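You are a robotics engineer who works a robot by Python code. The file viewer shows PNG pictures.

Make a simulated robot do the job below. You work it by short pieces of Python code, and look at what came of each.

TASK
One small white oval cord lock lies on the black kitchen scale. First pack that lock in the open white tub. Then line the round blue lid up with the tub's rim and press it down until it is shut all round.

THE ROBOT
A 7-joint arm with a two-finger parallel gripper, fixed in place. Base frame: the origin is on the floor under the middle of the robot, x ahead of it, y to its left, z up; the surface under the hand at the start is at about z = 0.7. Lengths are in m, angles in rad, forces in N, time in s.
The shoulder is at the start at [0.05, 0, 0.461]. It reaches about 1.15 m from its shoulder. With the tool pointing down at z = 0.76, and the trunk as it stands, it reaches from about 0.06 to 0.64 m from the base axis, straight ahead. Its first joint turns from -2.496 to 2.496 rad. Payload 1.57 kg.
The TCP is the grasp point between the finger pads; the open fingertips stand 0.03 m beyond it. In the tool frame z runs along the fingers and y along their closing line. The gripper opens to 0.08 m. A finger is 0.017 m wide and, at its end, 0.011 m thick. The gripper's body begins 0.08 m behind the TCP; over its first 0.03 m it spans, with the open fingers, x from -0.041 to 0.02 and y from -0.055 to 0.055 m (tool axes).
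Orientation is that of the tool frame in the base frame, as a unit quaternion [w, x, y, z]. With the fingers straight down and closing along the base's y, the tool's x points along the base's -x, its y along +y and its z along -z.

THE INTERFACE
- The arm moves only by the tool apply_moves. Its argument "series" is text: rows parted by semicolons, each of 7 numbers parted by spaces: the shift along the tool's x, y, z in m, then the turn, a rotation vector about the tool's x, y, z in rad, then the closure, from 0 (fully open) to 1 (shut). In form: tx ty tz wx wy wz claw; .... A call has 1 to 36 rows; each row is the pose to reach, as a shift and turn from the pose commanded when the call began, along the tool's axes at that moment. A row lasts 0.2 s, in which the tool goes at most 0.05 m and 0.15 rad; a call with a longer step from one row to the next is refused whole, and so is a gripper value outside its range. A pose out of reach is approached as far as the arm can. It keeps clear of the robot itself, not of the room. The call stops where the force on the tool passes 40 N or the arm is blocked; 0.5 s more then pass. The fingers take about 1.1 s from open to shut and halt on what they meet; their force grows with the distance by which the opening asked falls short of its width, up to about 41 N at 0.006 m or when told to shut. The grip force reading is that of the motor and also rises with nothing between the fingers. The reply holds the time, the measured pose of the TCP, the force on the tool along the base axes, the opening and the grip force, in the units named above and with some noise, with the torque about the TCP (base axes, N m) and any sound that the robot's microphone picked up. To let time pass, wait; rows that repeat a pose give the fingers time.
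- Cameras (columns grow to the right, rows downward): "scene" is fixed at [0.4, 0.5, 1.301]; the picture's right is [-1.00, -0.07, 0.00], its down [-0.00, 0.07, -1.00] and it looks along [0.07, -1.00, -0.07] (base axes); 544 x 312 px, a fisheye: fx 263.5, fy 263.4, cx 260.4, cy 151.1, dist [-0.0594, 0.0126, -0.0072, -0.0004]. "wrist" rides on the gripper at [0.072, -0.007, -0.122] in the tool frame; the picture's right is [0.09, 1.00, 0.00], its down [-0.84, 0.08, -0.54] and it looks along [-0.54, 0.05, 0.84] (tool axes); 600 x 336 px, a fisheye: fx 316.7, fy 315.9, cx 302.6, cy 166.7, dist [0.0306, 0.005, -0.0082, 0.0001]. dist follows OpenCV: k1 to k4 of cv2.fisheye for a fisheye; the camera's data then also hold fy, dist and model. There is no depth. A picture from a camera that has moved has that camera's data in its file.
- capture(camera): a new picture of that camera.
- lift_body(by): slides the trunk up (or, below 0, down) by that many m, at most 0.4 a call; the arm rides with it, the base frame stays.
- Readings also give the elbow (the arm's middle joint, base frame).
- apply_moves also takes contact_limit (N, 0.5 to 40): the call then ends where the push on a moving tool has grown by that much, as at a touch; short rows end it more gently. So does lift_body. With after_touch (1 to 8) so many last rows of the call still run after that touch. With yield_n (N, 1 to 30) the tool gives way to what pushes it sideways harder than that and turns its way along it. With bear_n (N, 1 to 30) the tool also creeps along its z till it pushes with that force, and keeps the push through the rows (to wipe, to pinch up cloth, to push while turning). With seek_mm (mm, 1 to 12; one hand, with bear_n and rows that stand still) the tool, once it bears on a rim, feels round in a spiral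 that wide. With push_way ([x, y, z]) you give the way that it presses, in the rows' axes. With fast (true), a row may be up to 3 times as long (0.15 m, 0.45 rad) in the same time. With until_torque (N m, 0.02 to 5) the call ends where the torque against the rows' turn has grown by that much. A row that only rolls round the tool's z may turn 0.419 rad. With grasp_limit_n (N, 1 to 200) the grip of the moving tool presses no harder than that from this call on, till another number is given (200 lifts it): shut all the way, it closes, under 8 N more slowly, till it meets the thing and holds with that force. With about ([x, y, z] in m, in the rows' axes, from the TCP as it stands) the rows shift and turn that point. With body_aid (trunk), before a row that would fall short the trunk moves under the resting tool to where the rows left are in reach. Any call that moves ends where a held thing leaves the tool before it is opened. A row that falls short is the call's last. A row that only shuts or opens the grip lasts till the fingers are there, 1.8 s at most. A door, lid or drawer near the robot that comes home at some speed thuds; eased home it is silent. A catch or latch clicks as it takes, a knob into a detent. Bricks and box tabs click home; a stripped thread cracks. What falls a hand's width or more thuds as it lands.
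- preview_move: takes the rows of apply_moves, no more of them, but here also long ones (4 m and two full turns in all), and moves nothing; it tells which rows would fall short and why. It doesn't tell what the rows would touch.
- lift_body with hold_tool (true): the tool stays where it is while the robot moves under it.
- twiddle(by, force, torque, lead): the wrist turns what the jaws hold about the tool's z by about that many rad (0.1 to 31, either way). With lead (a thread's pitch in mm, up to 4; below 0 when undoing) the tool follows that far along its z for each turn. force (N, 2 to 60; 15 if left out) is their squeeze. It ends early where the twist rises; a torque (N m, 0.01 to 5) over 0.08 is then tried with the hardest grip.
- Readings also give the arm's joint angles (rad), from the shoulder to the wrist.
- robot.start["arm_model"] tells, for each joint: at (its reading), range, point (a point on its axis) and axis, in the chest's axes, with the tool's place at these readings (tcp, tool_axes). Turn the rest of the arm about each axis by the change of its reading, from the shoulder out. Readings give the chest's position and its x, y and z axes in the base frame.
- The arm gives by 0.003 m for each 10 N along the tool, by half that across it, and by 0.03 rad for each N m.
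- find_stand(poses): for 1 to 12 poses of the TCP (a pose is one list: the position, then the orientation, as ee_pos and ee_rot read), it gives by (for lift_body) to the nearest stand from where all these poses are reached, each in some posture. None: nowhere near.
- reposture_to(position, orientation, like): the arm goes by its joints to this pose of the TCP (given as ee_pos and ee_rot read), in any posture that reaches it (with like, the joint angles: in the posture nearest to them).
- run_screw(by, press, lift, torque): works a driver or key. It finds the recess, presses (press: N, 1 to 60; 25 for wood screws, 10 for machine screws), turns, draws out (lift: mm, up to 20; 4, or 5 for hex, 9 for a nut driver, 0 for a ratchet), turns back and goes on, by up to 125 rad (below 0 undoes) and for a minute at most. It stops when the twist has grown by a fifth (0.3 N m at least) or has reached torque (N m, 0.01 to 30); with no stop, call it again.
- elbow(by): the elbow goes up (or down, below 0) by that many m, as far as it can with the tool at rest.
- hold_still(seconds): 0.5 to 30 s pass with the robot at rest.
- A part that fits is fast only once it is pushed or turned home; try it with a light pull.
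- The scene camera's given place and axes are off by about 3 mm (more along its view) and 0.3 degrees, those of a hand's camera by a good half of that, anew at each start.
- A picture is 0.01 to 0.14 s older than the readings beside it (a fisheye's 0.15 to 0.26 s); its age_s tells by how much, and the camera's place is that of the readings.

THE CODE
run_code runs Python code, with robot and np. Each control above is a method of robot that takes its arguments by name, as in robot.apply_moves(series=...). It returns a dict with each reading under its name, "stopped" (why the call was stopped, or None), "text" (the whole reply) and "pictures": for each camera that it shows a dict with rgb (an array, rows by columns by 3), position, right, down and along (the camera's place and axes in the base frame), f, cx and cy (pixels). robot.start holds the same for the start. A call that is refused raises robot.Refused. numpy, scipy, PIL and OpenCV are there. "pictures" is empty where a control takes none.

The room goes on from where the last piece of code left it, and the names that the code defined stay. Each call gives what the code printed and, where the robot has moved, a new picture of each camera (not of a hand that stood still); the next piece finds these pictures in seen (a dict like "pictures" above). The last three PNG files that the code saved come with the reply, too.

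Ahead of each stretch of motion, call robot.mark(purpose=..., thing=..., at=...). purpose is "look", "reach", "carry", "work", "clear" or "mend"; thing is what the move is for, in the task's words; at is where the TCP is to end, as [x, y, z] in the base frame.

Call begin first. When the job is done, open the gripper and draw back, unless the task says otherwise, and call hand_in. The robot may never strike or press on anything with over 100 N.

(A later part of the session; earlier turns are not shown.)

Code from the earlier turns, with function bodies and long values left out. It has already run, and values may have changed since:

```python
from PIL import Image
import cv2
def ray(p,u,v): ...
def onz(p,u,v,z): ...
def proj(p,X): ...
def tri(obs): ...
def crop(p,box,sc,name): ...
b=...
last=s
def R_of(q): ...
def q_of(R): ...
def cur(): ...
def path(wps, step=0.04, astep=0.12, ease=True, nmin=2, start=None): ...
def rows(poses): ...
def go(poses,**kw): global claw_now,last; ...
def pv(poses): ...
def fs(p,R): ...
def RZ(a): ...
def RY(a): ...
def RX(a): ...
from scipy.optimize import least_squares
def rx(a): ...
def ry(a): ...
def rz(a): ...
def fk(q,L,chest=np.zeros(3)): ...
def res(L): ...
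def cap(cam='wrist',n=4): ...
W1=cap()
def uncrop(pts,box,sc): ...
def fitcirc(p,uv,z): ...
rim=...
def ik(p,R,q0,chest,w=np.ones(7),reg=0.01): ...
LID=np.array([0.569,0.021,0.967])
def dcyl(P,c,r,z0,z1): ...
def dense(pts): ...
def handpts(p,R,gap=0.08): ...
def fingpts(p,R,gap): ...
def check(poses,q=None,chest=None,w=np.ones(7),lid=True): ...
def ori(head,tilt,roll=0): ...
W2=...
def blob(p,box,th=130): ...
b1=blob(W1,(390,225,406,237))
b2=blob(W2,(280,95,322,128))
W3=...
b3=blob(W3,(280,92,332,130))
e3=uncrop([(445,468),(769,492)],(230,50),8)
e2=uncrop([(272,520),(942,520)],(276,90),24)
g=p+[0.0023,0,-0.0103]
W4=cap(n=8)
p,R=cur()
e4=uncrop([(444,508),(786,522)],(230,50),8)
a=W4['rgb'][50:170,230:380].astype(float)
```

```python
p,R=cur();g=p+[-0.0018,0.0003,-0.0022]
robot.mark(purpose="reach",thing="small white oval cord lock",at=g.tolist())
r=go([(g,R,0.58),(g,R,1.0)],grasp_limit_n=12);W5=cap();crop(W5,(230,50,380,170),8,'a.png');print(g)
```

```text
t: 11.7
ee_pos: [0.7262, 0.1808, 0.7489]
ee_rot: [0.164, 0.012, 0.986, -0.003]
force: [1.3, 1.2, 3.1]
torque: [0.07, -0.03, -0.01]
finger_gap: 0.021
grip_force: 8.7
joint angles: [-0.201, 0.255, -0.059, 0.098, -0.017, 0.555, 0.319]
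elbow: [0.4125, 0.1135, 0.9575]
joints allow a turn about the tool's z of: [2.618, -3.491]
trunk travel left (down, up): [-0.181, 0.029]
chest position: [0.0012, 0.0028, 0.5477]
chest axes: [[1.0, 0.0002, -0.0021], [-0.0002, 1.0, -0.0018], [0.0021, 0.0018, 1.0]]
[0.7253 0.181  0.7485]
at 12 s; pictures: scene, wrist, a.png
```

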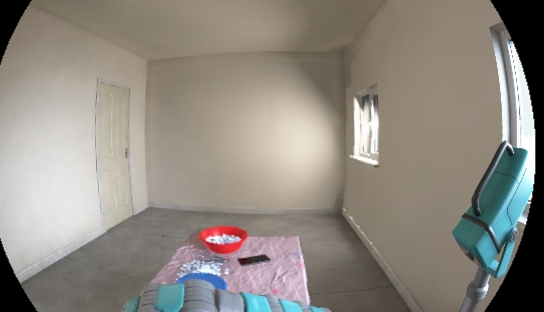

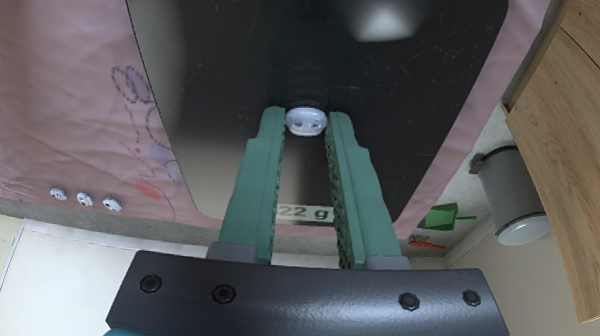

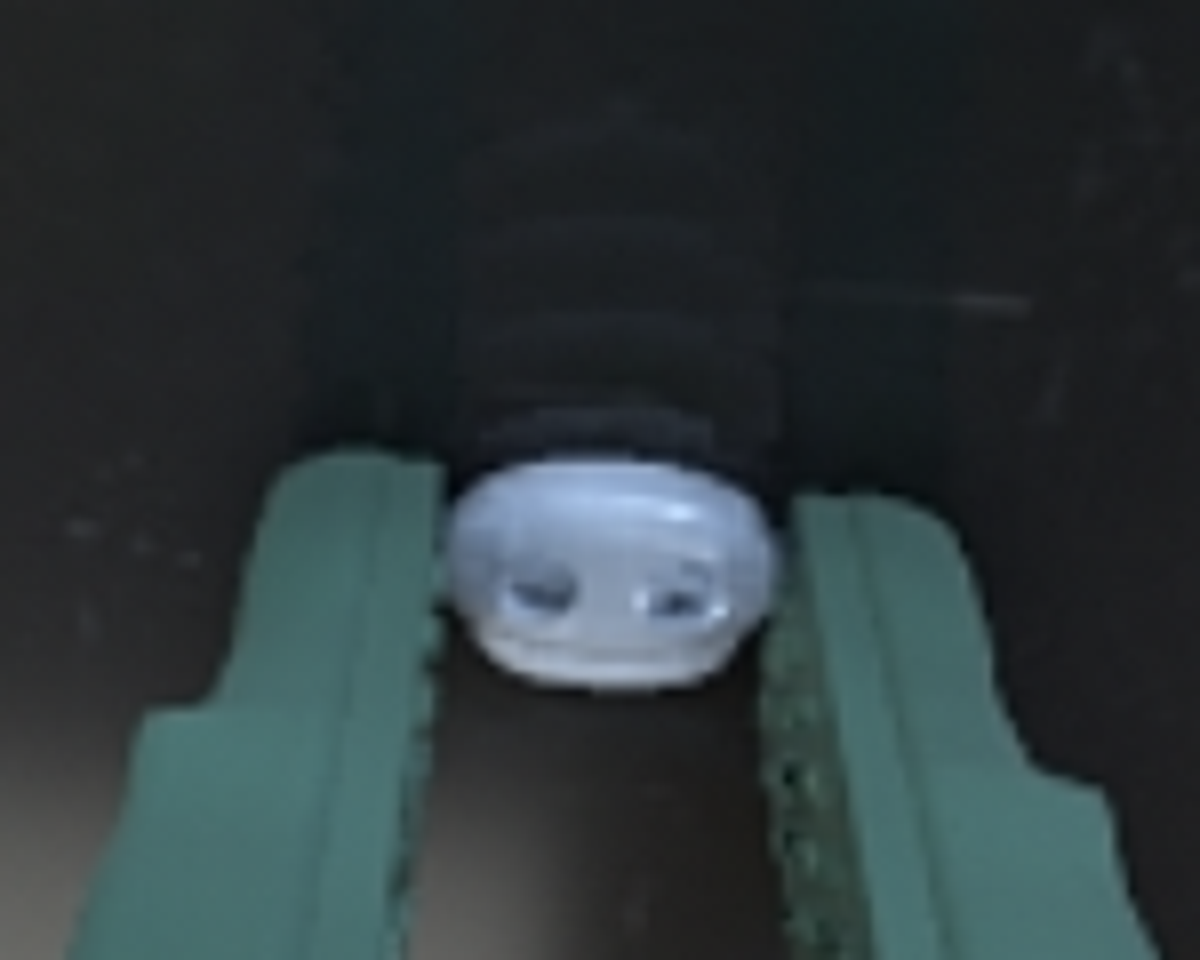

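```python
p,R=cur();Rt=ori(5,3)
ps=path([(p+[-0.012,0.002,0.04],ori(-3,20),1),([0.65,0.20,0.85],ori(-5,21),1),([0.54,0.225,0.865],ori(0,12),1),([0.457,0.229,0.845],Rt,1)])
check(ps)
txt=robot.preview_move(series=rows(ps))['text'];print(txt)
if 'every row' in txt:
    robot.mark(purpose="carry",thing="small white oval cord lock",at=[0.459,0.229,0.742])
    r=go(ps);W6=cap();crop(W6,(120,0,480,270),4,'a.png')
```

```text
[0.724 0.181 0.762] [-0.2   0.26 -0.06  0.08 -0.02  0.57  0.33] e0.000 | lid arm 0.038 hand 0.096 fing 0.162 | tub arm 0.114 hand 0.094 fing 0.189 | table arm 0.052 hand 0.131
[0.715 0.183 0.787] [-0.2   0.26 -0.06  0.06 -0.03  0.59  0.35] e0.000 | lid arm 0.051 hand 0.085 fing 0.158 | tub arm 0.119 hand 0.098 fing 0.181 | table arm 0.053 hand 0.155
[0.695 0.188 0.817] [-0.21  0.25 -0.07  0.05 -0.03  0.62  0.38] e0.000 | lid arm 0.073 hand 0.069 fing 0.150 | tub arm 0.131 hand 0.105 fing 0.167 | table arm 0.059 hand 0.185
[0.667 0.196 0.842] [-0.22  0.23 -0.08  0.06 -0.03  0.63  0.41] e0.000 | lid arm 0.075 hand 0.067 fing 0.144 | tub arm 0.153 hand 0.117 fing 0.149 | table arm 0.072 hand 0.210
[0.637 0.204 0.853] [-0.24  0.19 -0.08  0.09 -0.01  0.62  0.44] e0.000 | lid arm 0.080 hand 0.072 fing 0.136 | tub arm 0.159 hand 0.126 fing 0.124 | table arm 0.090 hand 0.221
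[0.602 0.213 0.86 ] [-0.26  0.17 -0.08  0.11  0.02  0.63  0.44] e0.000 | lid arm 0.090 hand 0.078 fing 0.134 | tub arm 0.161 hand 0.136 fing 0.092 | table arm 0.101 hand 0.230
[0.566 0.221 0.864] [-0.29  0.16 -0.08  0.12  0.05  0.65  0.43] e0.000 | lid arm 0.102 hand 0.085 fing 0.138 | tub arm 0.164 hand 0.137 fing 0.059 | table arm 0.109 hand 0.236
[0.53  0.226 0.865] [-0.32  0.14 -0.08  0.13  0.07  0.67  0.42] e0.000 | lid arm 0.112 hand 0.090 fing 0.145 | tub arm 0.167 hand 0.139 fing 0.035 | table arm 0.117 hand 0.239
[0.496 0.228 0.858] [-0.34  0.12 -0.07  0.16  0.1   0.67  0.41] e0.000 | lid arm 0.121 hand 0.098 fing 0.157 | tub arm 0.162 hand 0.135 fing 0.028 | table arm 0.127 hand 0.235
[0.469 0.229 0.85 ] [-0.36  0.1  -0.07  0.18  0.12  0.67  0.39] e0.000 | lid arm 0.128 hand 0.107 fing 0.170 | tub arm 0.154 hand 0.128 fing 0.019 | table arm 0.133 hand 0.228
[0.457 0.229 0.845] [-0.37  0.1  -0.07  0.19  0.13  0.67  0.39] e0.000 | lid arm 0.131 hand 0.111 fing 0.177 | tub arm 0.150 hand 0.124 fing 0.015 | table arm 0.136 hand 0.224
every row is in reach
t: 14.4
ee_pos: [0.4544, 0.2263, 0.8427]
ee_rot: [0.029, -0.043, 0.999, 0.002]
force: [1.0, 0.5, 0.3]
torque: [-0.01, -0.02, -0.02]
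finger_gap: 0.021
grip_force: 9.0
joint angles: [-0.363, 0.093, -0.073, 0.199, 0.138, 0.67, 0.38]
elbow: [0.2304, 0.117, 1.0621]
joints allow a turn about the tool's z of: [2.618, -3.491]
trunk travel left (down, up): [-0.181, 0.029]
chest position: [0.0006, 0.0029, 0.5476]
chest axes: [[1.0, 0.0, -0.0011], [0.0, 1.0, -0.0019], [0.0011, 0.0019, 1.0]]
at 14 s; pictures: scene, wrist, a.png
```

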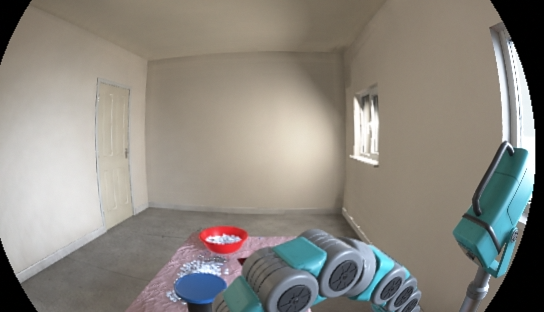

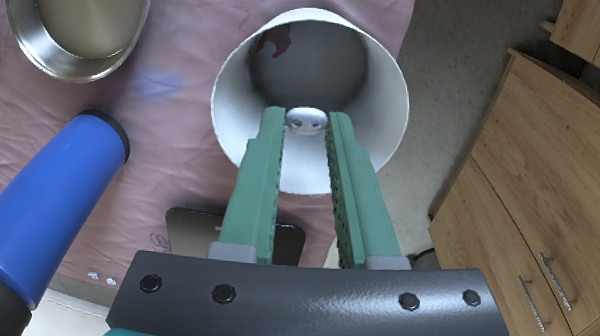

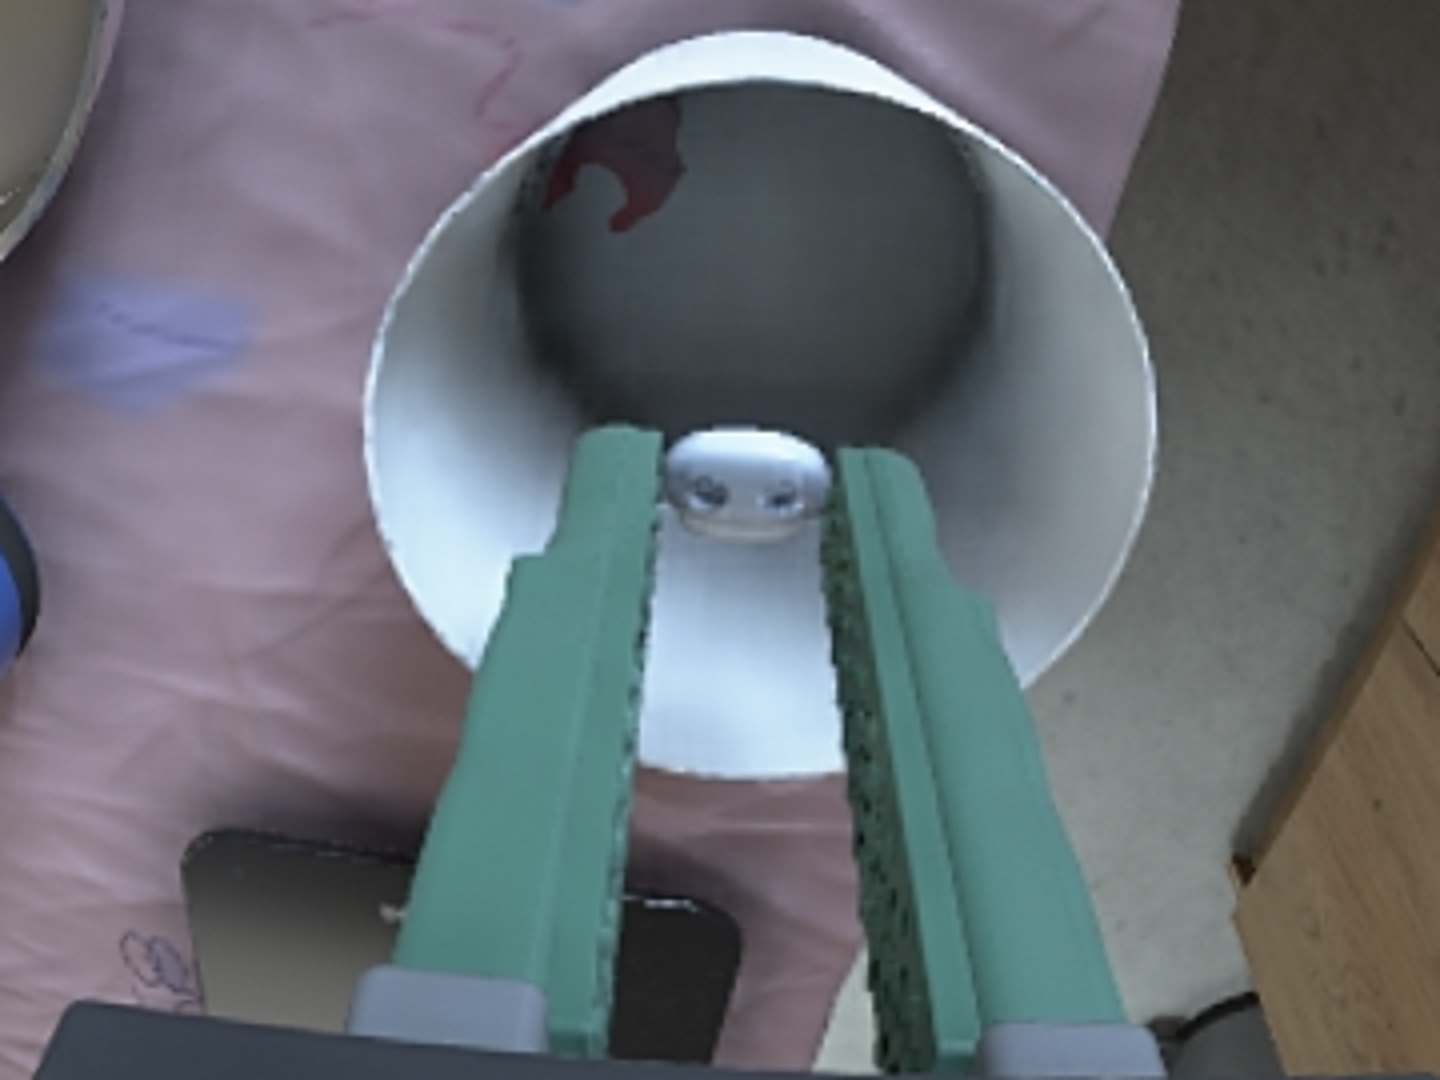

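```python
rim6=uncrop([(363,420),(372,350),(405,275),(455,205),(520,148),(980,135),(1050,185),(1110,255),(1147,340),(1158,430),(1145,520),(1105,600),(1045,675),(800,778),(740,779),(670,774),(460,660),(410,590),(375,510)],(120,0),4)
base6=uncrop([(620,72),(680,42),(760,29),(840,45),(890,72)],(120,0),4)
BIAS=np.array([2.5,-1.3])
for z in (0.795,0.8,0.805): print(z,fitcirc(W6,rim6,z),fitcirc(W6,rim6-BIAS,z)[0],fitcirc(W1,rim,z)[0])
print(fitcirc(W6,base6,0.7),onz(W6,*base6[2],0.7))
```

```text
0.795 (array([0.4633, 0.2319, 0.0592]), np.float64(0.0005845575638928555)) [0.4645 0.2305 0.0594] [0.4645 0.2351 0.0586]
0.8 (array([0.4607, 0.2313, 0.0574]), np.float64(0.0005669610092201016)) [0.4619 0.23   0.0576] [0.4584 0.2288 0.0573]
0.805 (array([0.4582, 0.2307, 0.0557]), np.float64(0.0005493644546244875)) [0.4594 0.2295 0.0558] [0.4523 0.2225 0.0561]
(array([0.4583, 0.2309, 0.0476]), np.float64(8.344512458299119e-05)) [0.4113 0.223  0.7   ]
at 14 s; pictures: none, as the robot has not moved
```

```python
TUB=np.array([0.4615,0.2305,0.799])
Rt=ori(5,0);g=np.array([0.4615,0.2305,0.740])
ps=path([([0.460,0.230,0.81],ori(5,1),1),(g,Rt,1)],step=0.025)+[(g,Rt,0.58)]
robot.mark(purpose="carry",thing="small white oval cord lock",at=g.tolist())
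r=go(ps);W7=cap();crop(W7,(120,0,480,270),4,'a.png')
```

```text
t: 16.5
ee_pos: [0.464, 0.2307, 0.7405]
ee_rot: [0.0, -0.044, 0.999, 0.0]
force: [-0.8, -0.1, 0.1]
torque: [0.01, 0.0, -0.01]
finger_gap: 0.0332
grip_force: 0.0
joint angles: [-0.382, 0.087, -0.079, 0.297, 0.155, 0.564, 0.354]
elbow: [0.2488, 0.1268, 1.0319]
joints allow a turn about the tool's z of: [2.793, -3.665]
trunk travel left (down, up): [-0.181, 0.029]
chest position: [0.0006, 0.0029, 0.5476]
chest axes: [[1.0, 0.0, -0.0011], [0.0, 1.0, -0.002], [0.0011, 0.002, 1.0]]
at 17 s; pictures: scene, wrist, a.png
```

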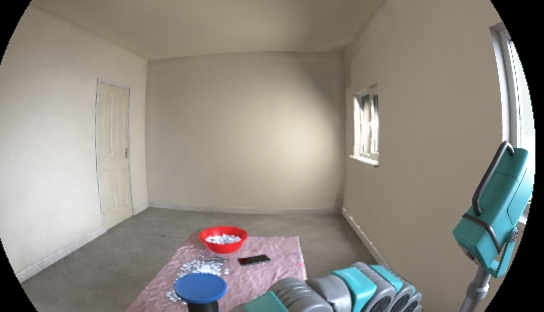

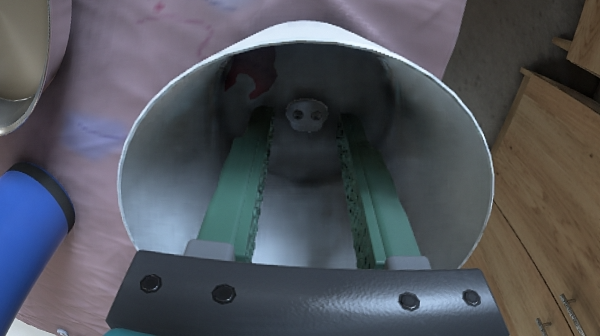

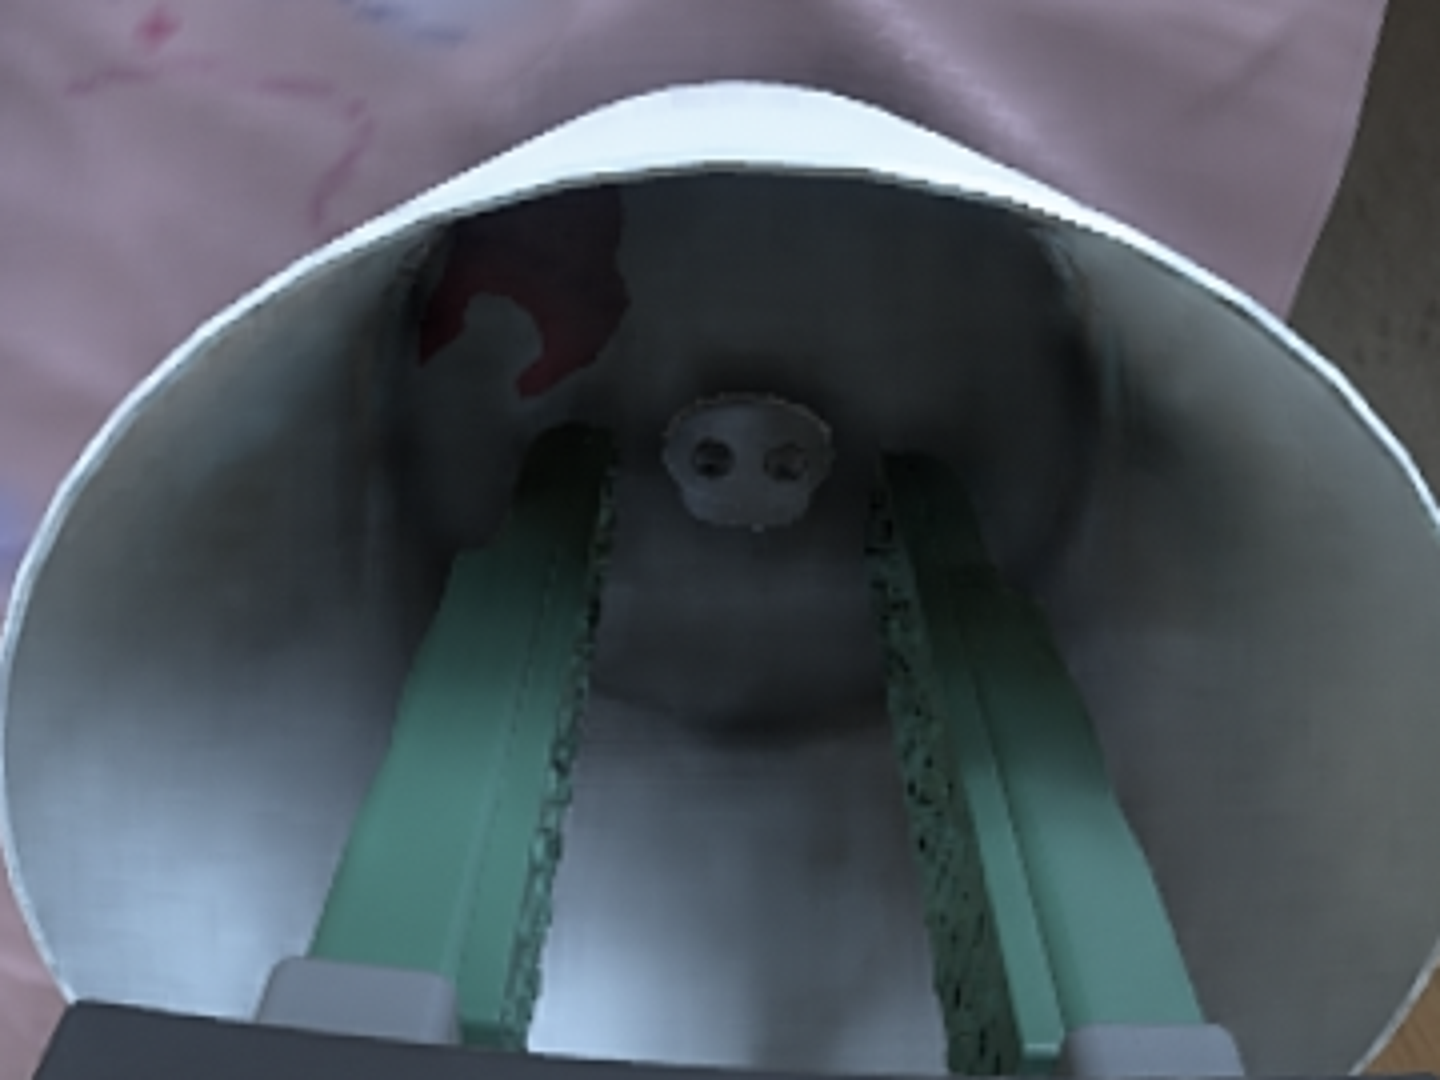

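```python
from scipy import ndimage as ni
def circ(c,r,a,n=None):
    a=np.radians(a);return np.stack([c[0]+r*np.cos(a),c[1]+r*np.sin(a),c[2]+0*a],1)
def edges(p,c,r,angs,chan,w=4,sign=-1):
    img=ni.gaussian_filter(chan(p['rgb'].astype(float)),0.5)
    A=proj(p,circ(c,r,angs));B_=proj(p,circ(c,r,angs+0.5));O=proj(p,circ(c,r+0.001,angs));out=[]
    for a,b,o in zip(A,B_,O):
        t=(b-a)/np.linalg.norm(b-a);n=np.array([t[1],-t[0]]);n*=np.sign(n@(o-a))
        ss=np.arange(-w,w+.01,0.1);v=ni.map_coordinates(img,[a[1]+ss*n[1],a[0]+ss*n[0]],order=3)
        g_=sign*np.gradient(v);out.append(a+n*ss[np.argmax(g_)])
    return np.array(out)
def overlay(p,box,sc,name,sets):
    im=np.array(Image.fromarray(p['rgb']).crop(box).resize((int((box[2]-box[0])*sc),int((box[3]-box[1])*sc)),Image.BICUBIC))
    for uv,col in sets:
        for u,v in uv: cv2.circle(im,(int((u+.5-box[0])*sc),int((v+.5-box[1])*sc)),2,col,-1)
    Image.fromarray(im).save(name)
gr=lambda a:a[...,1]
E7=edges(W7,TUB,0.0575,np.r_[np.arange(62,150,3),np.arange(-140,-50,3)].astype(float),gr,w=8)
E6=edges(W6,TUB,0.0575,np.r_[np.arange(60,140,3),np.arange(-130,-52,3),np.arange(-8,18,3)].astype(float),gr,w=4)
def res(x): return np.concatenate([np.linalg.norm(np.array([onz(p,*(e-b),x[2]) for e in E])[:,:2]-x[:2],axis=1)-x[3] for p,E in((W6,E6),(W7,E7))])
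for b in (0*BIAS,BIAS):
    r=least_squares(res,np.r_[TUB,0.0575],loss='soft_l1',f_scale=0.0005);print(r.x,r.fun.std(),fitcirc(W6,E6-b,r.x[2]),fitcirc(W7,E7-b,r.x[2]))
overlay(W7,(100,0,520,280),3,'a.png',[(E7,(255,0,0))])
# reach of a level hand at the tub
ch0=np.array(last['chest position'])
for dz in (0,-0.08,-0.17):
  for head in (0,29,55):
    for tilt in (75,82,90):
        R=ori(head,tilt,90);u=R.apply([0,0,1]);p=TUB+[0,0,0.015]-u*(0.06+0.018)
        best=min([ik(p,R,np.array(q0),ch0+[0,0,dz],reg=0.0005) for q0 in ([-0.5,-0.3,0,0.6,0,0,1.5],[-0.5,-0.2,0.2,0.6,1,-0.2,0.5],[-0.5,-0.2,-0.2,0.6,-1,-0.2,2.5])],key=lambda x:x[1])
        print(dz,head,tilt,np.round(best[0],2),round(best[1],4))
```

```text
[0.4612 0.2311 0.7985 0.0579] 0.0013045272380319928 (array([0.4611, 0.2313, 0.0579]), np.float64(0.0008240623721995771)) (array([0.4616, 0.2306, 0.0579]), np.float64(0.005738075990635548))
[0.4621 0.23   0.7988 0.058 ] 0.0012961594576441655 (array([0.4622, 0.2299, 0.058 ]), np.float64(0.0007625909387560664)) (array([0.4622, 0.2297, 0.0579]), np.float64(0.005620830563810353))
0 0 75 [-1.44 -0.15  0.32  0.61  1.35 -0.61  0.39] 0.0
0 0 82 [-1.42 -0.13  0.16  0.65  1.43 -0.55  0.6 ] 0.0
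0 0 90 [-1.47 -0.08 -0.09  0.65  1.65 -0.45  0.77] 0.0238
0 29 75 [-0.5  -0.22  0.    0.65 -0.01 -0.02  1.58] 0.019
0 29 82 [-0.5  -0.21  0.    0.65 -0.02 -0.04  1.58] 0.0509
0 29 90 [-0.5  -0.21  0.    0.65 -0.01 -0.07  1.58] 0.0868
0 55 75 [ 0.37 -0.16 -0.32  0.63 -1.33 -0.58  2.78] 0.0
0 55 82 [ 0.4  -0.13  0.07  0.65 -1.65 -0.4   2.53] 0.007
0 55 90 [ 0.44 -0.09  0.1   0.65 -1.64 -0.43  2.41] 0.0341
-0.08 0 75 [-1.07 -0.13 -0.36  0.53 -0.56  0.24  2.9 ] 0.0
-0.08 0 82 [-1.49 -0.15  0.12  0.59  1.51 -0.54  0.33] 0.0
-0.08 0 90 [-1.47 -0.15  0.31  0.64  1.14 -0.66  0.39] 0.0
-0.08 29 75 [-0.5  -0.22 -0.    0.6   0.03  0.04  1.54] 0.0
-0.08 29 82 [-0.5  -0.24  0.01  0.64  0.03 -0.05  1.53] 0.0
-0.08 29 90 [-0.5  -0.23  0.    0.65 -0.01 -0.08  1.58] 0.0334
-0.08 55 75 [ 0.07 -0.14  0.33  0.55  0.64  0.23  0.22] 0.0
-0.08 55 82 [ 0.18 -0.14  0.47  0.59  0.63  0.18  0.05] 0.0
-0.08 55 90 [ 0.41 -0.17 -0.25  0.65 -1.2  -0.6   2.72] 0.0
-0.17 0 75 [-0.93 -0.13 -0.26  0.45 -0.6   0.31  2.69] 0.0
-0.17 0 82 [-0.96 -0.14 -0.35  0.49 -0.6   0.25  2.82] 0.0
-0.17 0 90 [-1.02 -0.14 -0.49  0.53 -0.58  0.19  2.98] 0.0
-0.17 29 75 [-0.5  -0.2  -0.    0.5   0.03  0.14  1.54] 0.0
-0.17 29 82 [-0.5  -0.22 -0.    0.55  0.03  0.06  1.54] 0.0
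-0.17 29 90 [-0.51 -0.24  0.    0.61  0.03 -0.05  1.53] 0.0
-0.17 55 75 [-0.05 -0.14  0.22  0.46  0.67  0.3   0.45] 0.0
-0.17 55 82 [-0.03 -0.15  0.32  0.5   0.67  0.24  0.31] 0.0
-0.17 55 90 [ 0.03 -0.15  0.47  0.55  0.65  0.17  0.12] 0.0
at 17 s; pictures: a.png
```

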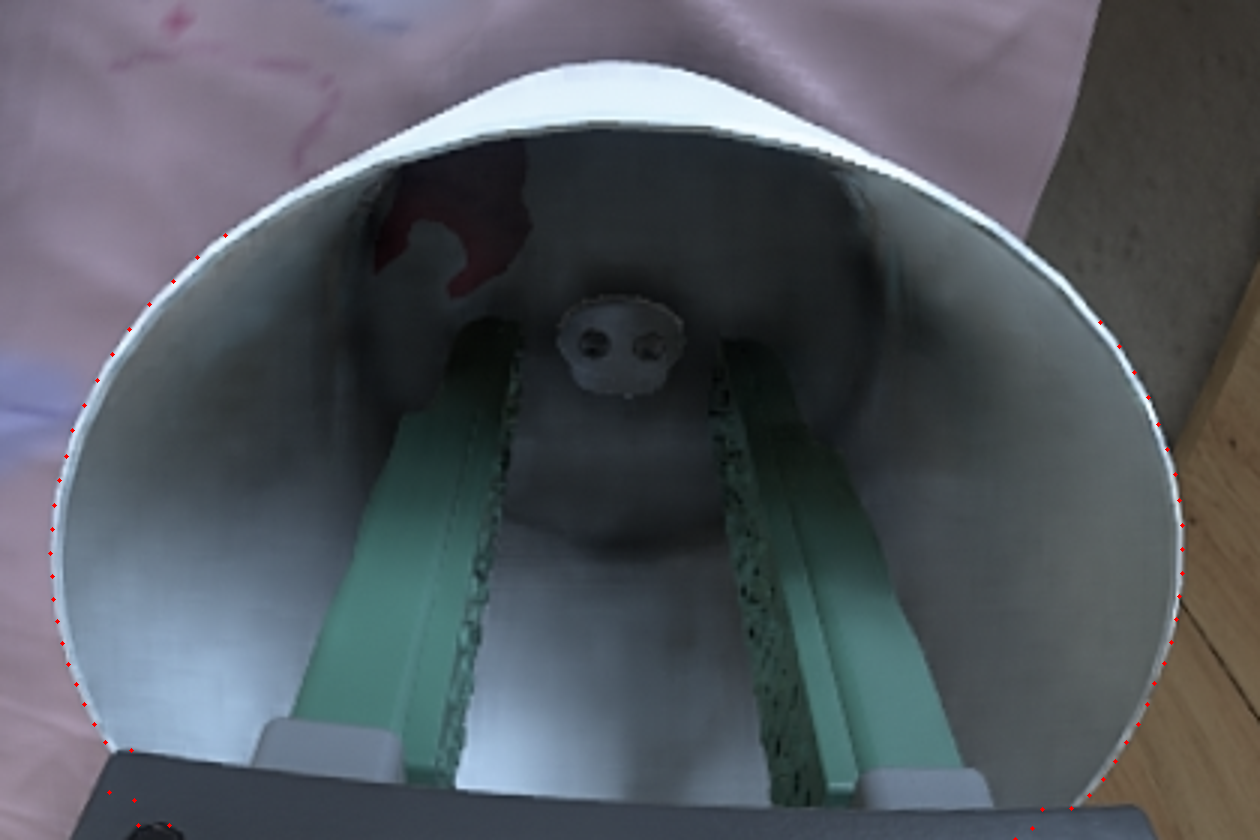

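```python
TUB=np.array([0.4620,0.2300,0.7988])
p,R=cur();RL=ori(2.3,90,90)
psA=path([([0.462,0.2305,0.80],ori(5,0),0.58),([0.461,0.229,0.85],ori(5,5),0.58),([0.445,0.19,0.90],ori(12,28,25),0.58),([0.43,0.10,0.945],ori(10,65,62),0.58),([0.44,0.016,0.962],RL,0.58)],astep=0.13)
check(psA);print(len(psA));pv(psA)
```

```text
[0.463 0.231 0.754] [-0.38  0.09 -0.08  0.29  0.15  0.58  0.35] e0.000 | lid arm 0.124 hand 0.125 fing 0.168 | tub arm 0.059 hand 0.034 fing 0.000 | table arm 0.139 hand 0.134
[0.462 0.231 0.782] [-0.37  0.09 -0.07  0.25  0.15  0.61  0.36] e0.000 | lid arm 0.124 hand 0.114 fing 0.168 | tub arm 0.087 hand 0.062 fing 0.000 | table arm 0.137 hand 0.162
[0.462 0.23  0.822] [-0.36  0.1  -0.07  0.21  0.14  0.66  0.38] e0.000 | lid arm 0.126 hand 0.109 fing 0.168 | tub arm 0.127 hand 0.102 fing 0.000 | table arm 0.135 hand 0.202
[0.461 0.228 0.854] [-0.36  0.09 -0.08  0.2   0.13  0.66  0.38] e0.000 | lid arm 0.134 hand 0.111 fing 0.158 | tub arm 0.158 hand 0.132 fing 0.023 | table arm 0.139 hand 0.232
[0.458 0.222 0.87 ] [-0.35  0.06 -0.09  0.21  0.13  0.63  0.41] e0.000 | lid arm 0.139 hand 0.107 fing 0.150 | tub arm 0.173 hand 0.144 fing 0.039 | table arm 0.147 hand 0.244
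[0.453 0.212 0.883] [-0.33  0.03 -0.09  0.25  0.14  0.59  0.46] e0.000 | lid arm 0.142 hand 0.104 fing 0.144 | tub arm 0.181 hand 0.152 fing 0.050 | table arm 0.158 hand 0.250
[0.448 0.201 0.892] [-0.31 -0.   -0.1   0.28  0.15  0.54  0.53] e0.000 | lid arm 0.146 hand 0.103 fing 0.139 | tub arm 0.186 hand 0.158 fing 0.058 | table arm 0.165 hand 0.251
[0.445 0.189 0.901] [-0.29 -0.03 -0.11  0.31  0.16  0.5   0.59] e0.000 | lid arm 0.150 hand 0.106 fing 0.136 | tub arm 0.192 hand 0.163 fing 0.065 | table arm 0.165 hand 0.251
[0.442 0.179 0.908] [-0.28 -0.06 -0.12  0.34  0.18  0.46  0.64] e0.000 | lid arm 0.154 hand 0.110 fing 0.130 | tub arm 0.197 hand 0.169 fing 0.073 | table arm 0.165 hand 0.249
[0.439 0.167 0.916] [-0.26 -0.09 -0.12  0.37  0.2   0.42  0.69] e0.000 | lid arm 0.158 hand 0.116 fing 0.124 | tub arm 0.202 hand 0.174 fing 0.082 | table arm 0.165 hand 0.245
[0.437 0.156 0.922] [-0.25 -0.11 -0.12  0.4   0.22  0.38  0.73] e0.000 | lid arm 0.162 hand 0.123 fing 0.117 | tub arm 0.207 hand 0.178 fing 0.090 | table arm 0.165 hand 0.241
[0.434 0.144 0.928] [-0.23 -0.13 -0.12  0.42  0.25  0.34  0.78] e0.000 | lid arm 0.165 hand 0.129 fing 0.109 | tub arm 0.211 hand 0.182 fing 0.099 | table arm 0.165 hand 0.237
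[0.432 0.132 0.934] [-0.22 -0.16 -0.12  0.45  0.27  0.29  0.82] e0.000 | lid arm 0.169 hand 0.134 fing 0.100 | tub arm 0.215 hand 0.186 fing 0.108 | table arm 0.165 hand 0.234
[0.431 0.119 0.939] [-0.21 -0.17 -0.12  0.48  0.3   0.25  0.87] e0.000 | lid arm 0.172 hand 0.137 fing 0.090 | tub arm 0.218 hand 0.188 fing 0.117 | table arm 0.165 hand 0.231
[0.43  0.106 0.943] [-0.2  -0.19 -0.12  0.5   0.33  0.21  0.9 ] e0.000 | lid arm 0.175 hand 0.140 fing 0.079 | tub arm 0.221 hand 0.187 fing 0.126 | table arm 0.165 hand 0.228
[0.43  0.092 0.947] [-0.19 -0.21 -0.11  0.52  0.36  0.17  0.94] e0.000 | lid arm 0.177 hand 0.142 fing 0.069 | tub arm 0.223 hand 0.186 fing 0.136 | table arm 0.165 hand 0.224
[0.431 0.078 0.951] [-0.18 -0.22 -0.1   0.55  0.39  0.12  0.97] e0.000 | lid arm 0.177 hand 0.144 fing 0.059 | tub arm 0.225 hand 0.184 fing 0.147 | table arm 0.165 hand 0.220
[0.432 0.064 0.954] [-0.16 -0.23 -0.08  0.57  0.41  0.08  1.  ] e0.000 | lid arm 0.178 hand 0.146 fing 0.051 | tub arm 0.226 hand 0.183 fing 0.159 | table arm 0.165 hand 0.216
[0.434 0.049 0.957] [-0.14 -0.24 -0.05  0.59  0.43  0.03  1.02] e0.000 | lid arm 0.177 hand 0.148 fing 0.044 | tub arm 0.227 hand 0.182 fing 0.171 | table arm 0.165 hand 0.213
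[0.437 0.033 0.96 ] [-0.09 -0.24  0.    0.61  0.44 -0.02  1.03] e0.000 | lid arm 0.176 hand 0.150 fing 0.041 | tub arm 0.227 hand 0.182 fing 0.184 | table arm 0.165 hand 0.210
[0.439 0.022 0.961] [-0.05 -0.24  0.06  0.62  0.43 -0.06  1.03] e0.000 | lid arm 0.174 hand 0.149 fing 0.040 | tub arm 0.227 hand 0.183 fing 0.194 | table arm 0.165 hand 0.208
[0.44  0.016 0.962] [-0.02 -0.24  0.09  0.63  0.42 -0.08  1.03] e0.000 | lid arm 0.173 hand 0.148 fing 0.040 | tub arm 0.227 hand 0.183 fing 0.199 | table arm 0.165 hand 0.207
22
every row is in reach
at 17 s; pictures: scene, wrist
```

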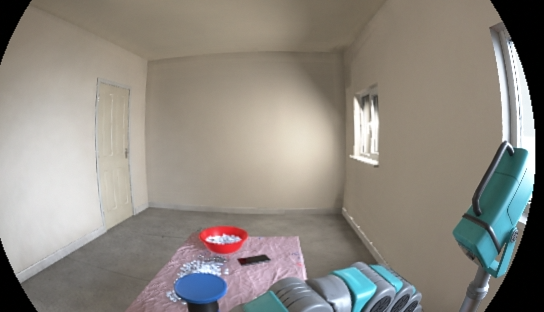

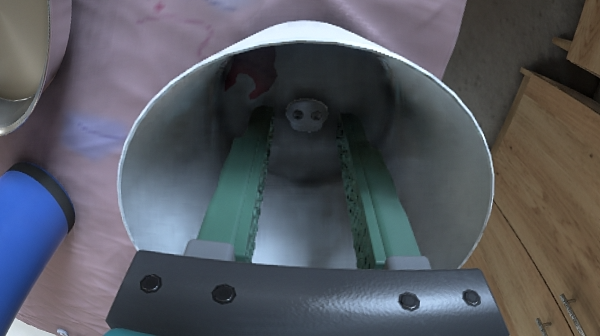

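```python
robot.mark(purpose="clear",thing="small white oval cord lock",at=[0.461,0.229,0.85])
r=go(path([([0.462,0.2305,0.80],ori(5,0.5),0.58),([0.461,0.229,0.85],ori(5,5),0.58)]))
W8=r['pictures'].get('wrist')
robot.mark(purpose="reach",thing="round blue lid",at=[0.445,0.016,0.962])
psA=path([([0.445,0.19,0.90],ori(12,28,25),0.58),([0.432,0.10,0.945],ori(10,65,62),0.58),([0.445,0.016,0.962],RL,0.58)],astep=0.135)
r=go(psA);W9=cap();S9=cap('scene');crop(W9,(150,0,450,260),4,'a.png');crop(S9,(165,242,325,312),9,'b.png')
```

```text
t: 18.0
ee_pos: [0.4607, 0.2301, 0.8521]
ee_rot: [0.043, -0.045, 0.998, 0.001]
force: [0.0, -0.2, -1.0]
torque: [0.02, -0.01, 0.02]
finger_gap: 0.0332
grip_force: 0.1
joint angles: [-0.353, 0.094, -0.08, 0.187, 0.141, 0.672, 0.382]
elbow: [0.2323, 0.1221, 1.0628]
joints allow a turn about the tool's z of: [2.618, -3.491]
trunk travel left (down, up): [-0.181, 0.029]
chest position: [0.0006, 0.0029, 0.5476]
chest axes: [[1.0, 0.0, -0.0011], [0.0, 1.0, -0.002], [0.0011, 0.002, 1.0]]
t: 23.1
ee_pos: [0.4461, 0.0144, 0.9593]
ee_rot: [0.489, 0.492, 0.509, 0.51]
force: [0.0, -0.9, -0.4]
torque: [0.01, -0.02, -0.03]
finger_gap: 0.0332
grip_force: 0.1
joint angles: [-0.023, -0.236, 0.065, 0.627, 0.293, -0.079, 1.194]
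elbow: [-0.0417, -0.0228, 1.0059]
joints allow a turn about the tool's z of: [3.142, -1.745]
trunk travel left (down, up): [-0.181, 0.029]
chest position: [-0.0009, 0.0008, 0.5459]
chest axes: [[1.0, 0.0, 0.0007], [0.0, 1.0, -0.0009], [-0.0007, 0.0009, 1.0]]
at 23 s; pictures: scene, wrist, a.png, b.png
```

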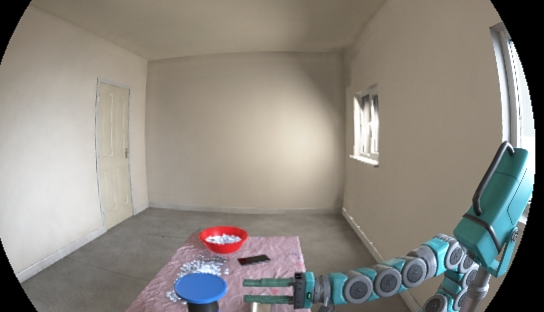

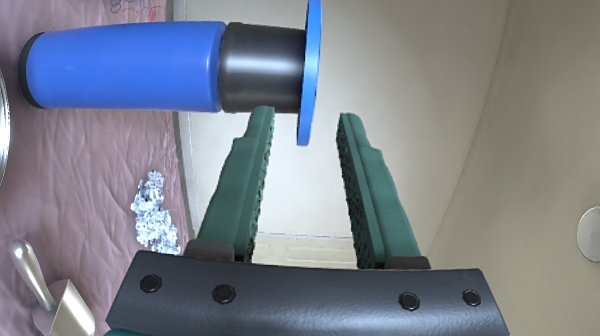

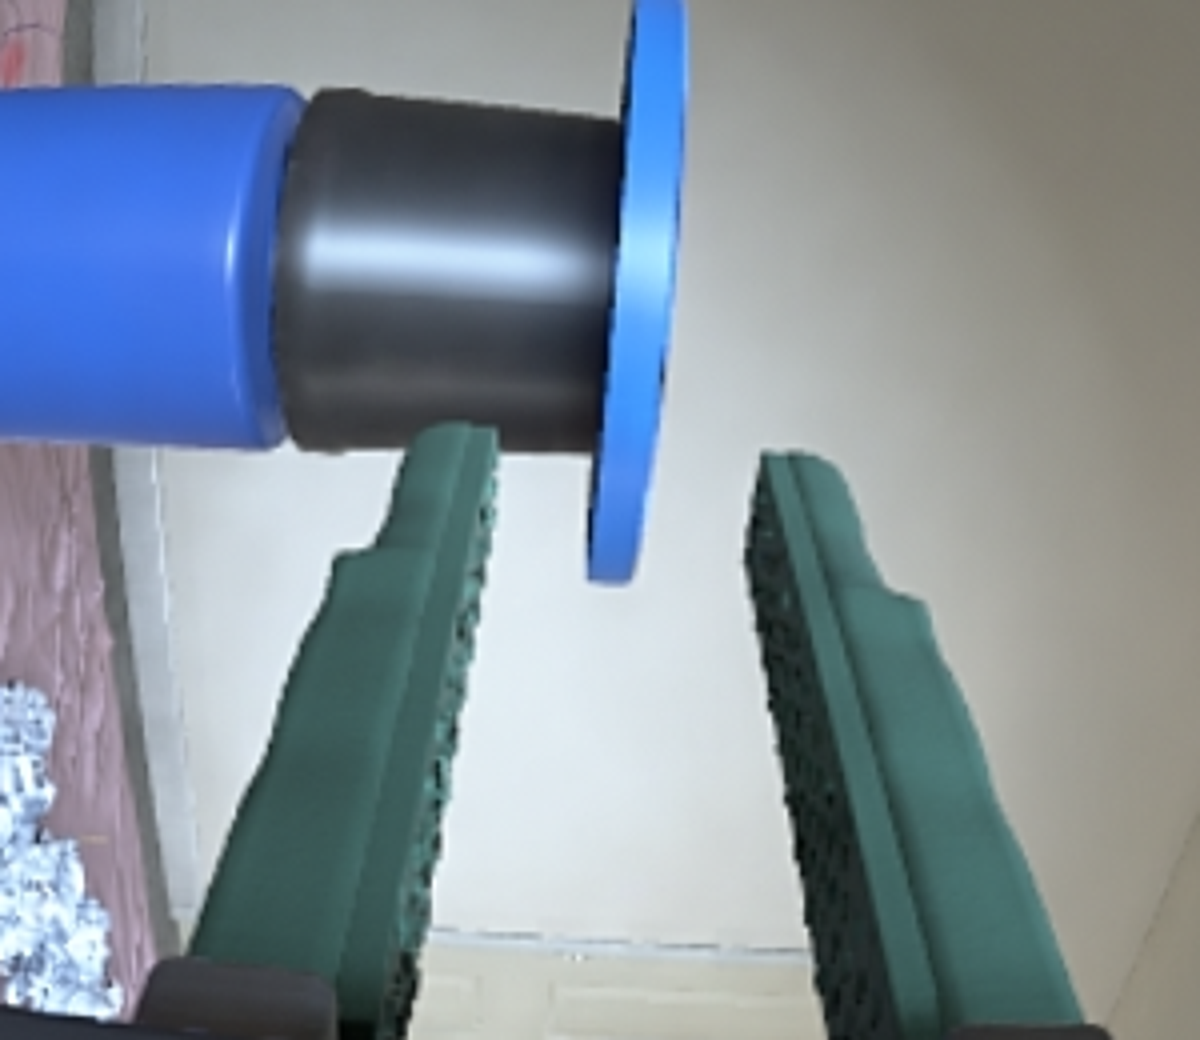

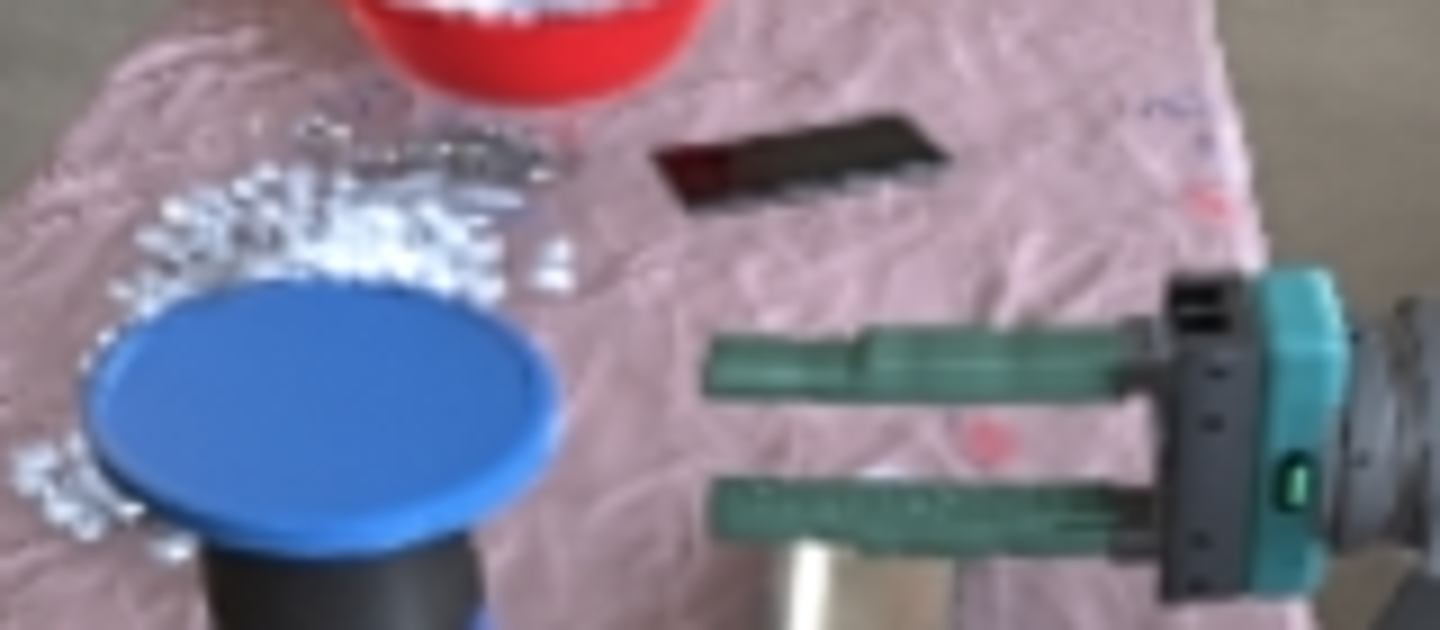

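```python
crop(W9,(260,0,360,160),9,'a.png')
print(W9['position'])
def hitcyl(p,u,v,c,r):
    d=ray(p,u,v);o=np.array(p['position']);a=d[:2]@d[:2];b=(o[:2]-c[:2])@d[:2];cc=(o[:2]-c[:2])@(o[:2]-c[:2])-r*r
    disc=b*b-a*cc
    return o+d*(-b-np.sqrt(max(disc,0)))/a
def lidedges(p,vs,u0,u1):
    a=p['rgb'].astype(float);out=[]
    for v in vs:
        row=a[v,u0:u1];m=(row[:,2]-row[:,0]>45)&(row[:,2]>120);i=np.nonzero(m)[0]
        out.append((v,u0+i[0]-.5,u0+i[-1]+.5))
    return out
for v,ua,ub in lidedges(W9,range(5,140,12),285,330):
    print(v,ua,ub,hitcyl(W9,ua-BIAS[0],v-BIAS[1],LID,0.0605),hitcyl(W9,ub-BIAS[0],v-BIAS[1],LID,0.0605)[2])
def tang(p,uv,c):
    d=ray(p,*(np.array(uv)-BIAS))[:2];d/=np.linalg.norm(d);w=c[:2]-p['position'][:2];return d[0]*w[1]-d[1]*w[0]
for nm,uv in [('lid right',(608,582)),('cap right',(560,452)),('cap left',(600,118)),('body right',(150,444)),('body left',(170,86))]:
    print(nm,tang(W9,uncrop([uv],(150,0),4)[0],LID))
p,R=cur()
print('scene tips',((proj(S9,p+R.apply([[0,0.0166+.005,0.03],[0,-0.0166-.005,0.03]]))+.5-[165,242])*9))
bl=lambda a:a[...,2]-a[...,0]
E=edges(S9,np.array([0.569,0.019,0.965]),0.0605,np.r_[np.arange(-170,10,6)].astype(float),bl,w=2.5)
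E2=edges(S9,np.array([0.569,0.019,0.956]),0.0605,np.r_[np.arange(30,190,6)].astype(float),bl,w=2.5)
X=np.array([onz(S9,*e,0.9645) for e in E]+[onz(S9,*e,0.956) for e in E2])[:,:2]
r=least_squares(lambda c:np.linalg.norm(X-c[:2],axis=1)-c[2],[0.57,0.02,0.06]);print(r.x,r.fun.std())
```

```text
[0.3209 0.0808 0.9548]
5 308.5 321.5 [0.5402 0.0742 0.9587] 0.9673239397873001
17 307.5 322.5 [0.5294 0.0667 0.9586] 0.9680956820325951
29 306.5 321.5 [0.5224 0.0596 0.9585] 0.9677894741859997
41 305.5 321.5 [0.5174 0.0527 0.9585] 0.9682246385504525
53 304.5 320.5 [0.5138 0.0457 0.9585] 0.9681314548804683
65 284.5 319.5 [0.5109 0.0379 0.947 ] 0.9681116442745124
77 302.5 318.5 [0.5094 0.0316 0.9585] 0.9681578839573678
89 301.5 317.5 [0.5086 0.0241 0.9585] 0.968270672609371
101 300.5 315.5 [0.5087 0.0162 0.9585] 0.9678384529170704
113 299.5 314.5 [0.51   0.0076 0.9586] 0.9681071667318831
125 298.5 312.5 [ 0.5131 -0.0021  0.9587] 0.9678550790168735
137 297.5 310.5 [ 0.5197 -0.0141  0.9588] 0.9677921807914625
lid right 0.05895642130251528
cap right 0.0339810788922141
cap left -0.033083986869657356
body right 0.03730668101530858
body left -0.036236709594667585
scene tips [[689.1313 375.279 ]
 [695.2061 509.6163]]
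[0.5693 0.0151 0.06  ] 0.0017211652966088375
at 23 s; pictures: a.png
```

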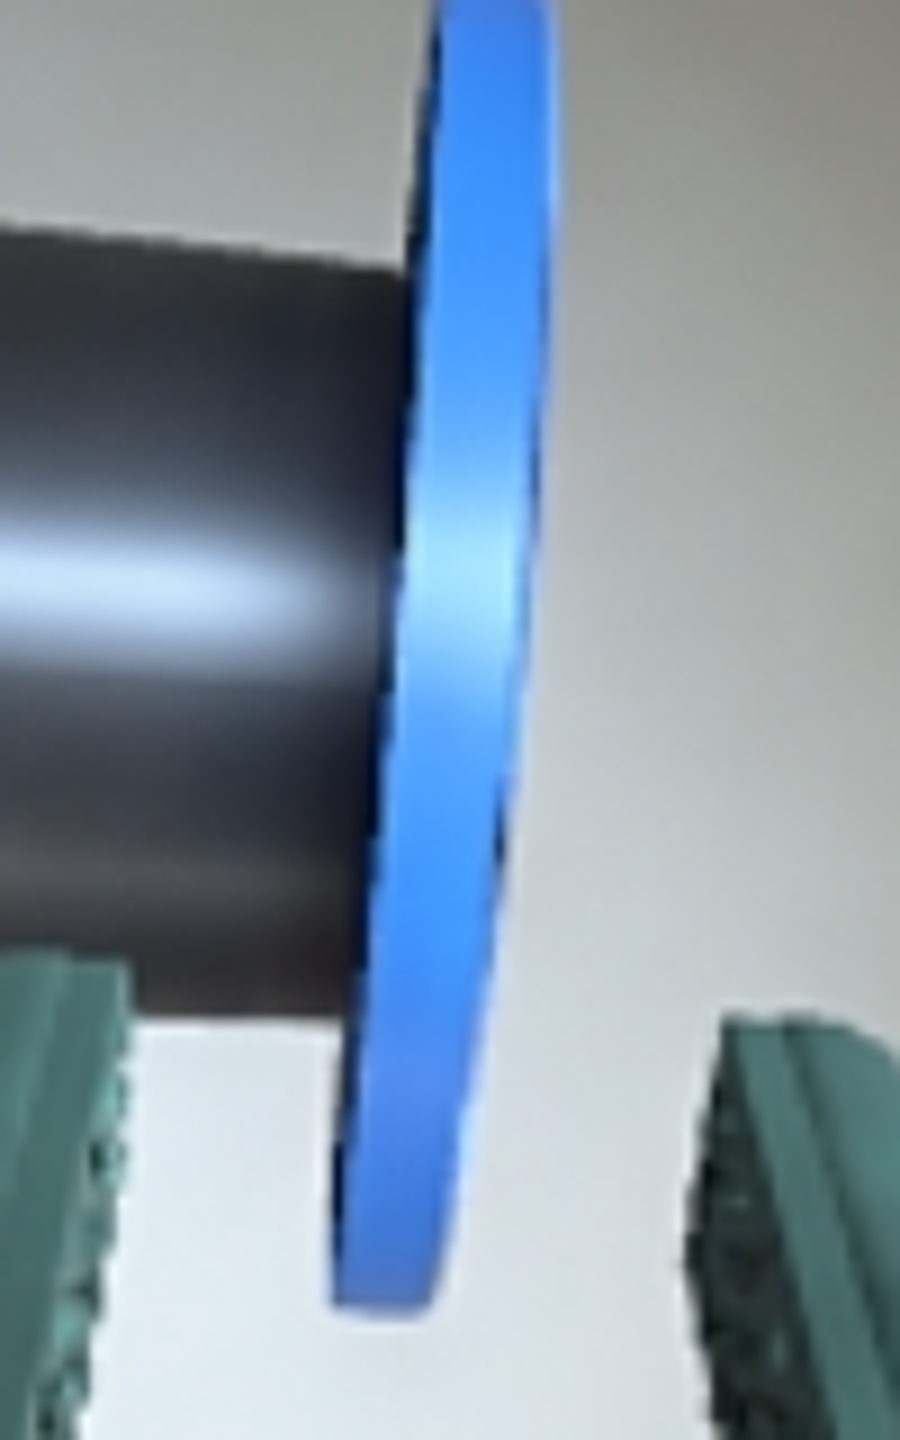

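```python
g=np.array([0.4915,0.0178,0.9635]);p,R=cur()
robot.mark(purpose="reach",thing="round blue lid",at=g.tolist())
r=go(path([(g,R,0.70)],step=0.018));W10=cap();S10=cap('scene');crop(W10,(150,0,450,260),4,'a.png');crop(S10,(165,242,325,312),9,'b.png')
```

```text
t: 24.6
ee_pos: [0.4922, 0.0169, 0.9637]
ee_rot: [0.489, 0.492, 0.509, 0.509]
force: [-0.2, -0.6, -0.9]
torque: [0.03, 0.0, -0.01]
finger_gap: 0.0241
grip_force: 0.1
joint angles: [-0.056, -0.192, 0.059, 0.602, 0.3, -0.093, 1.187]
elbow: [0.006, -0.0216, 1.0192]
joints allow a turn about the tool's z of: [3.142, -1.396]
trunk travel left (down, up): [-0.181, 0.029]
chest position: [-0.0008, 0.0008, 0.5459]
chest axes: [[1.0, 0.0, 0.0005], [0.0, 1.0, -0.0009], [-0.0005, 0.0009, 1.0]]
at 25 s; pictures: scene, wrist, a.png, b.png
```

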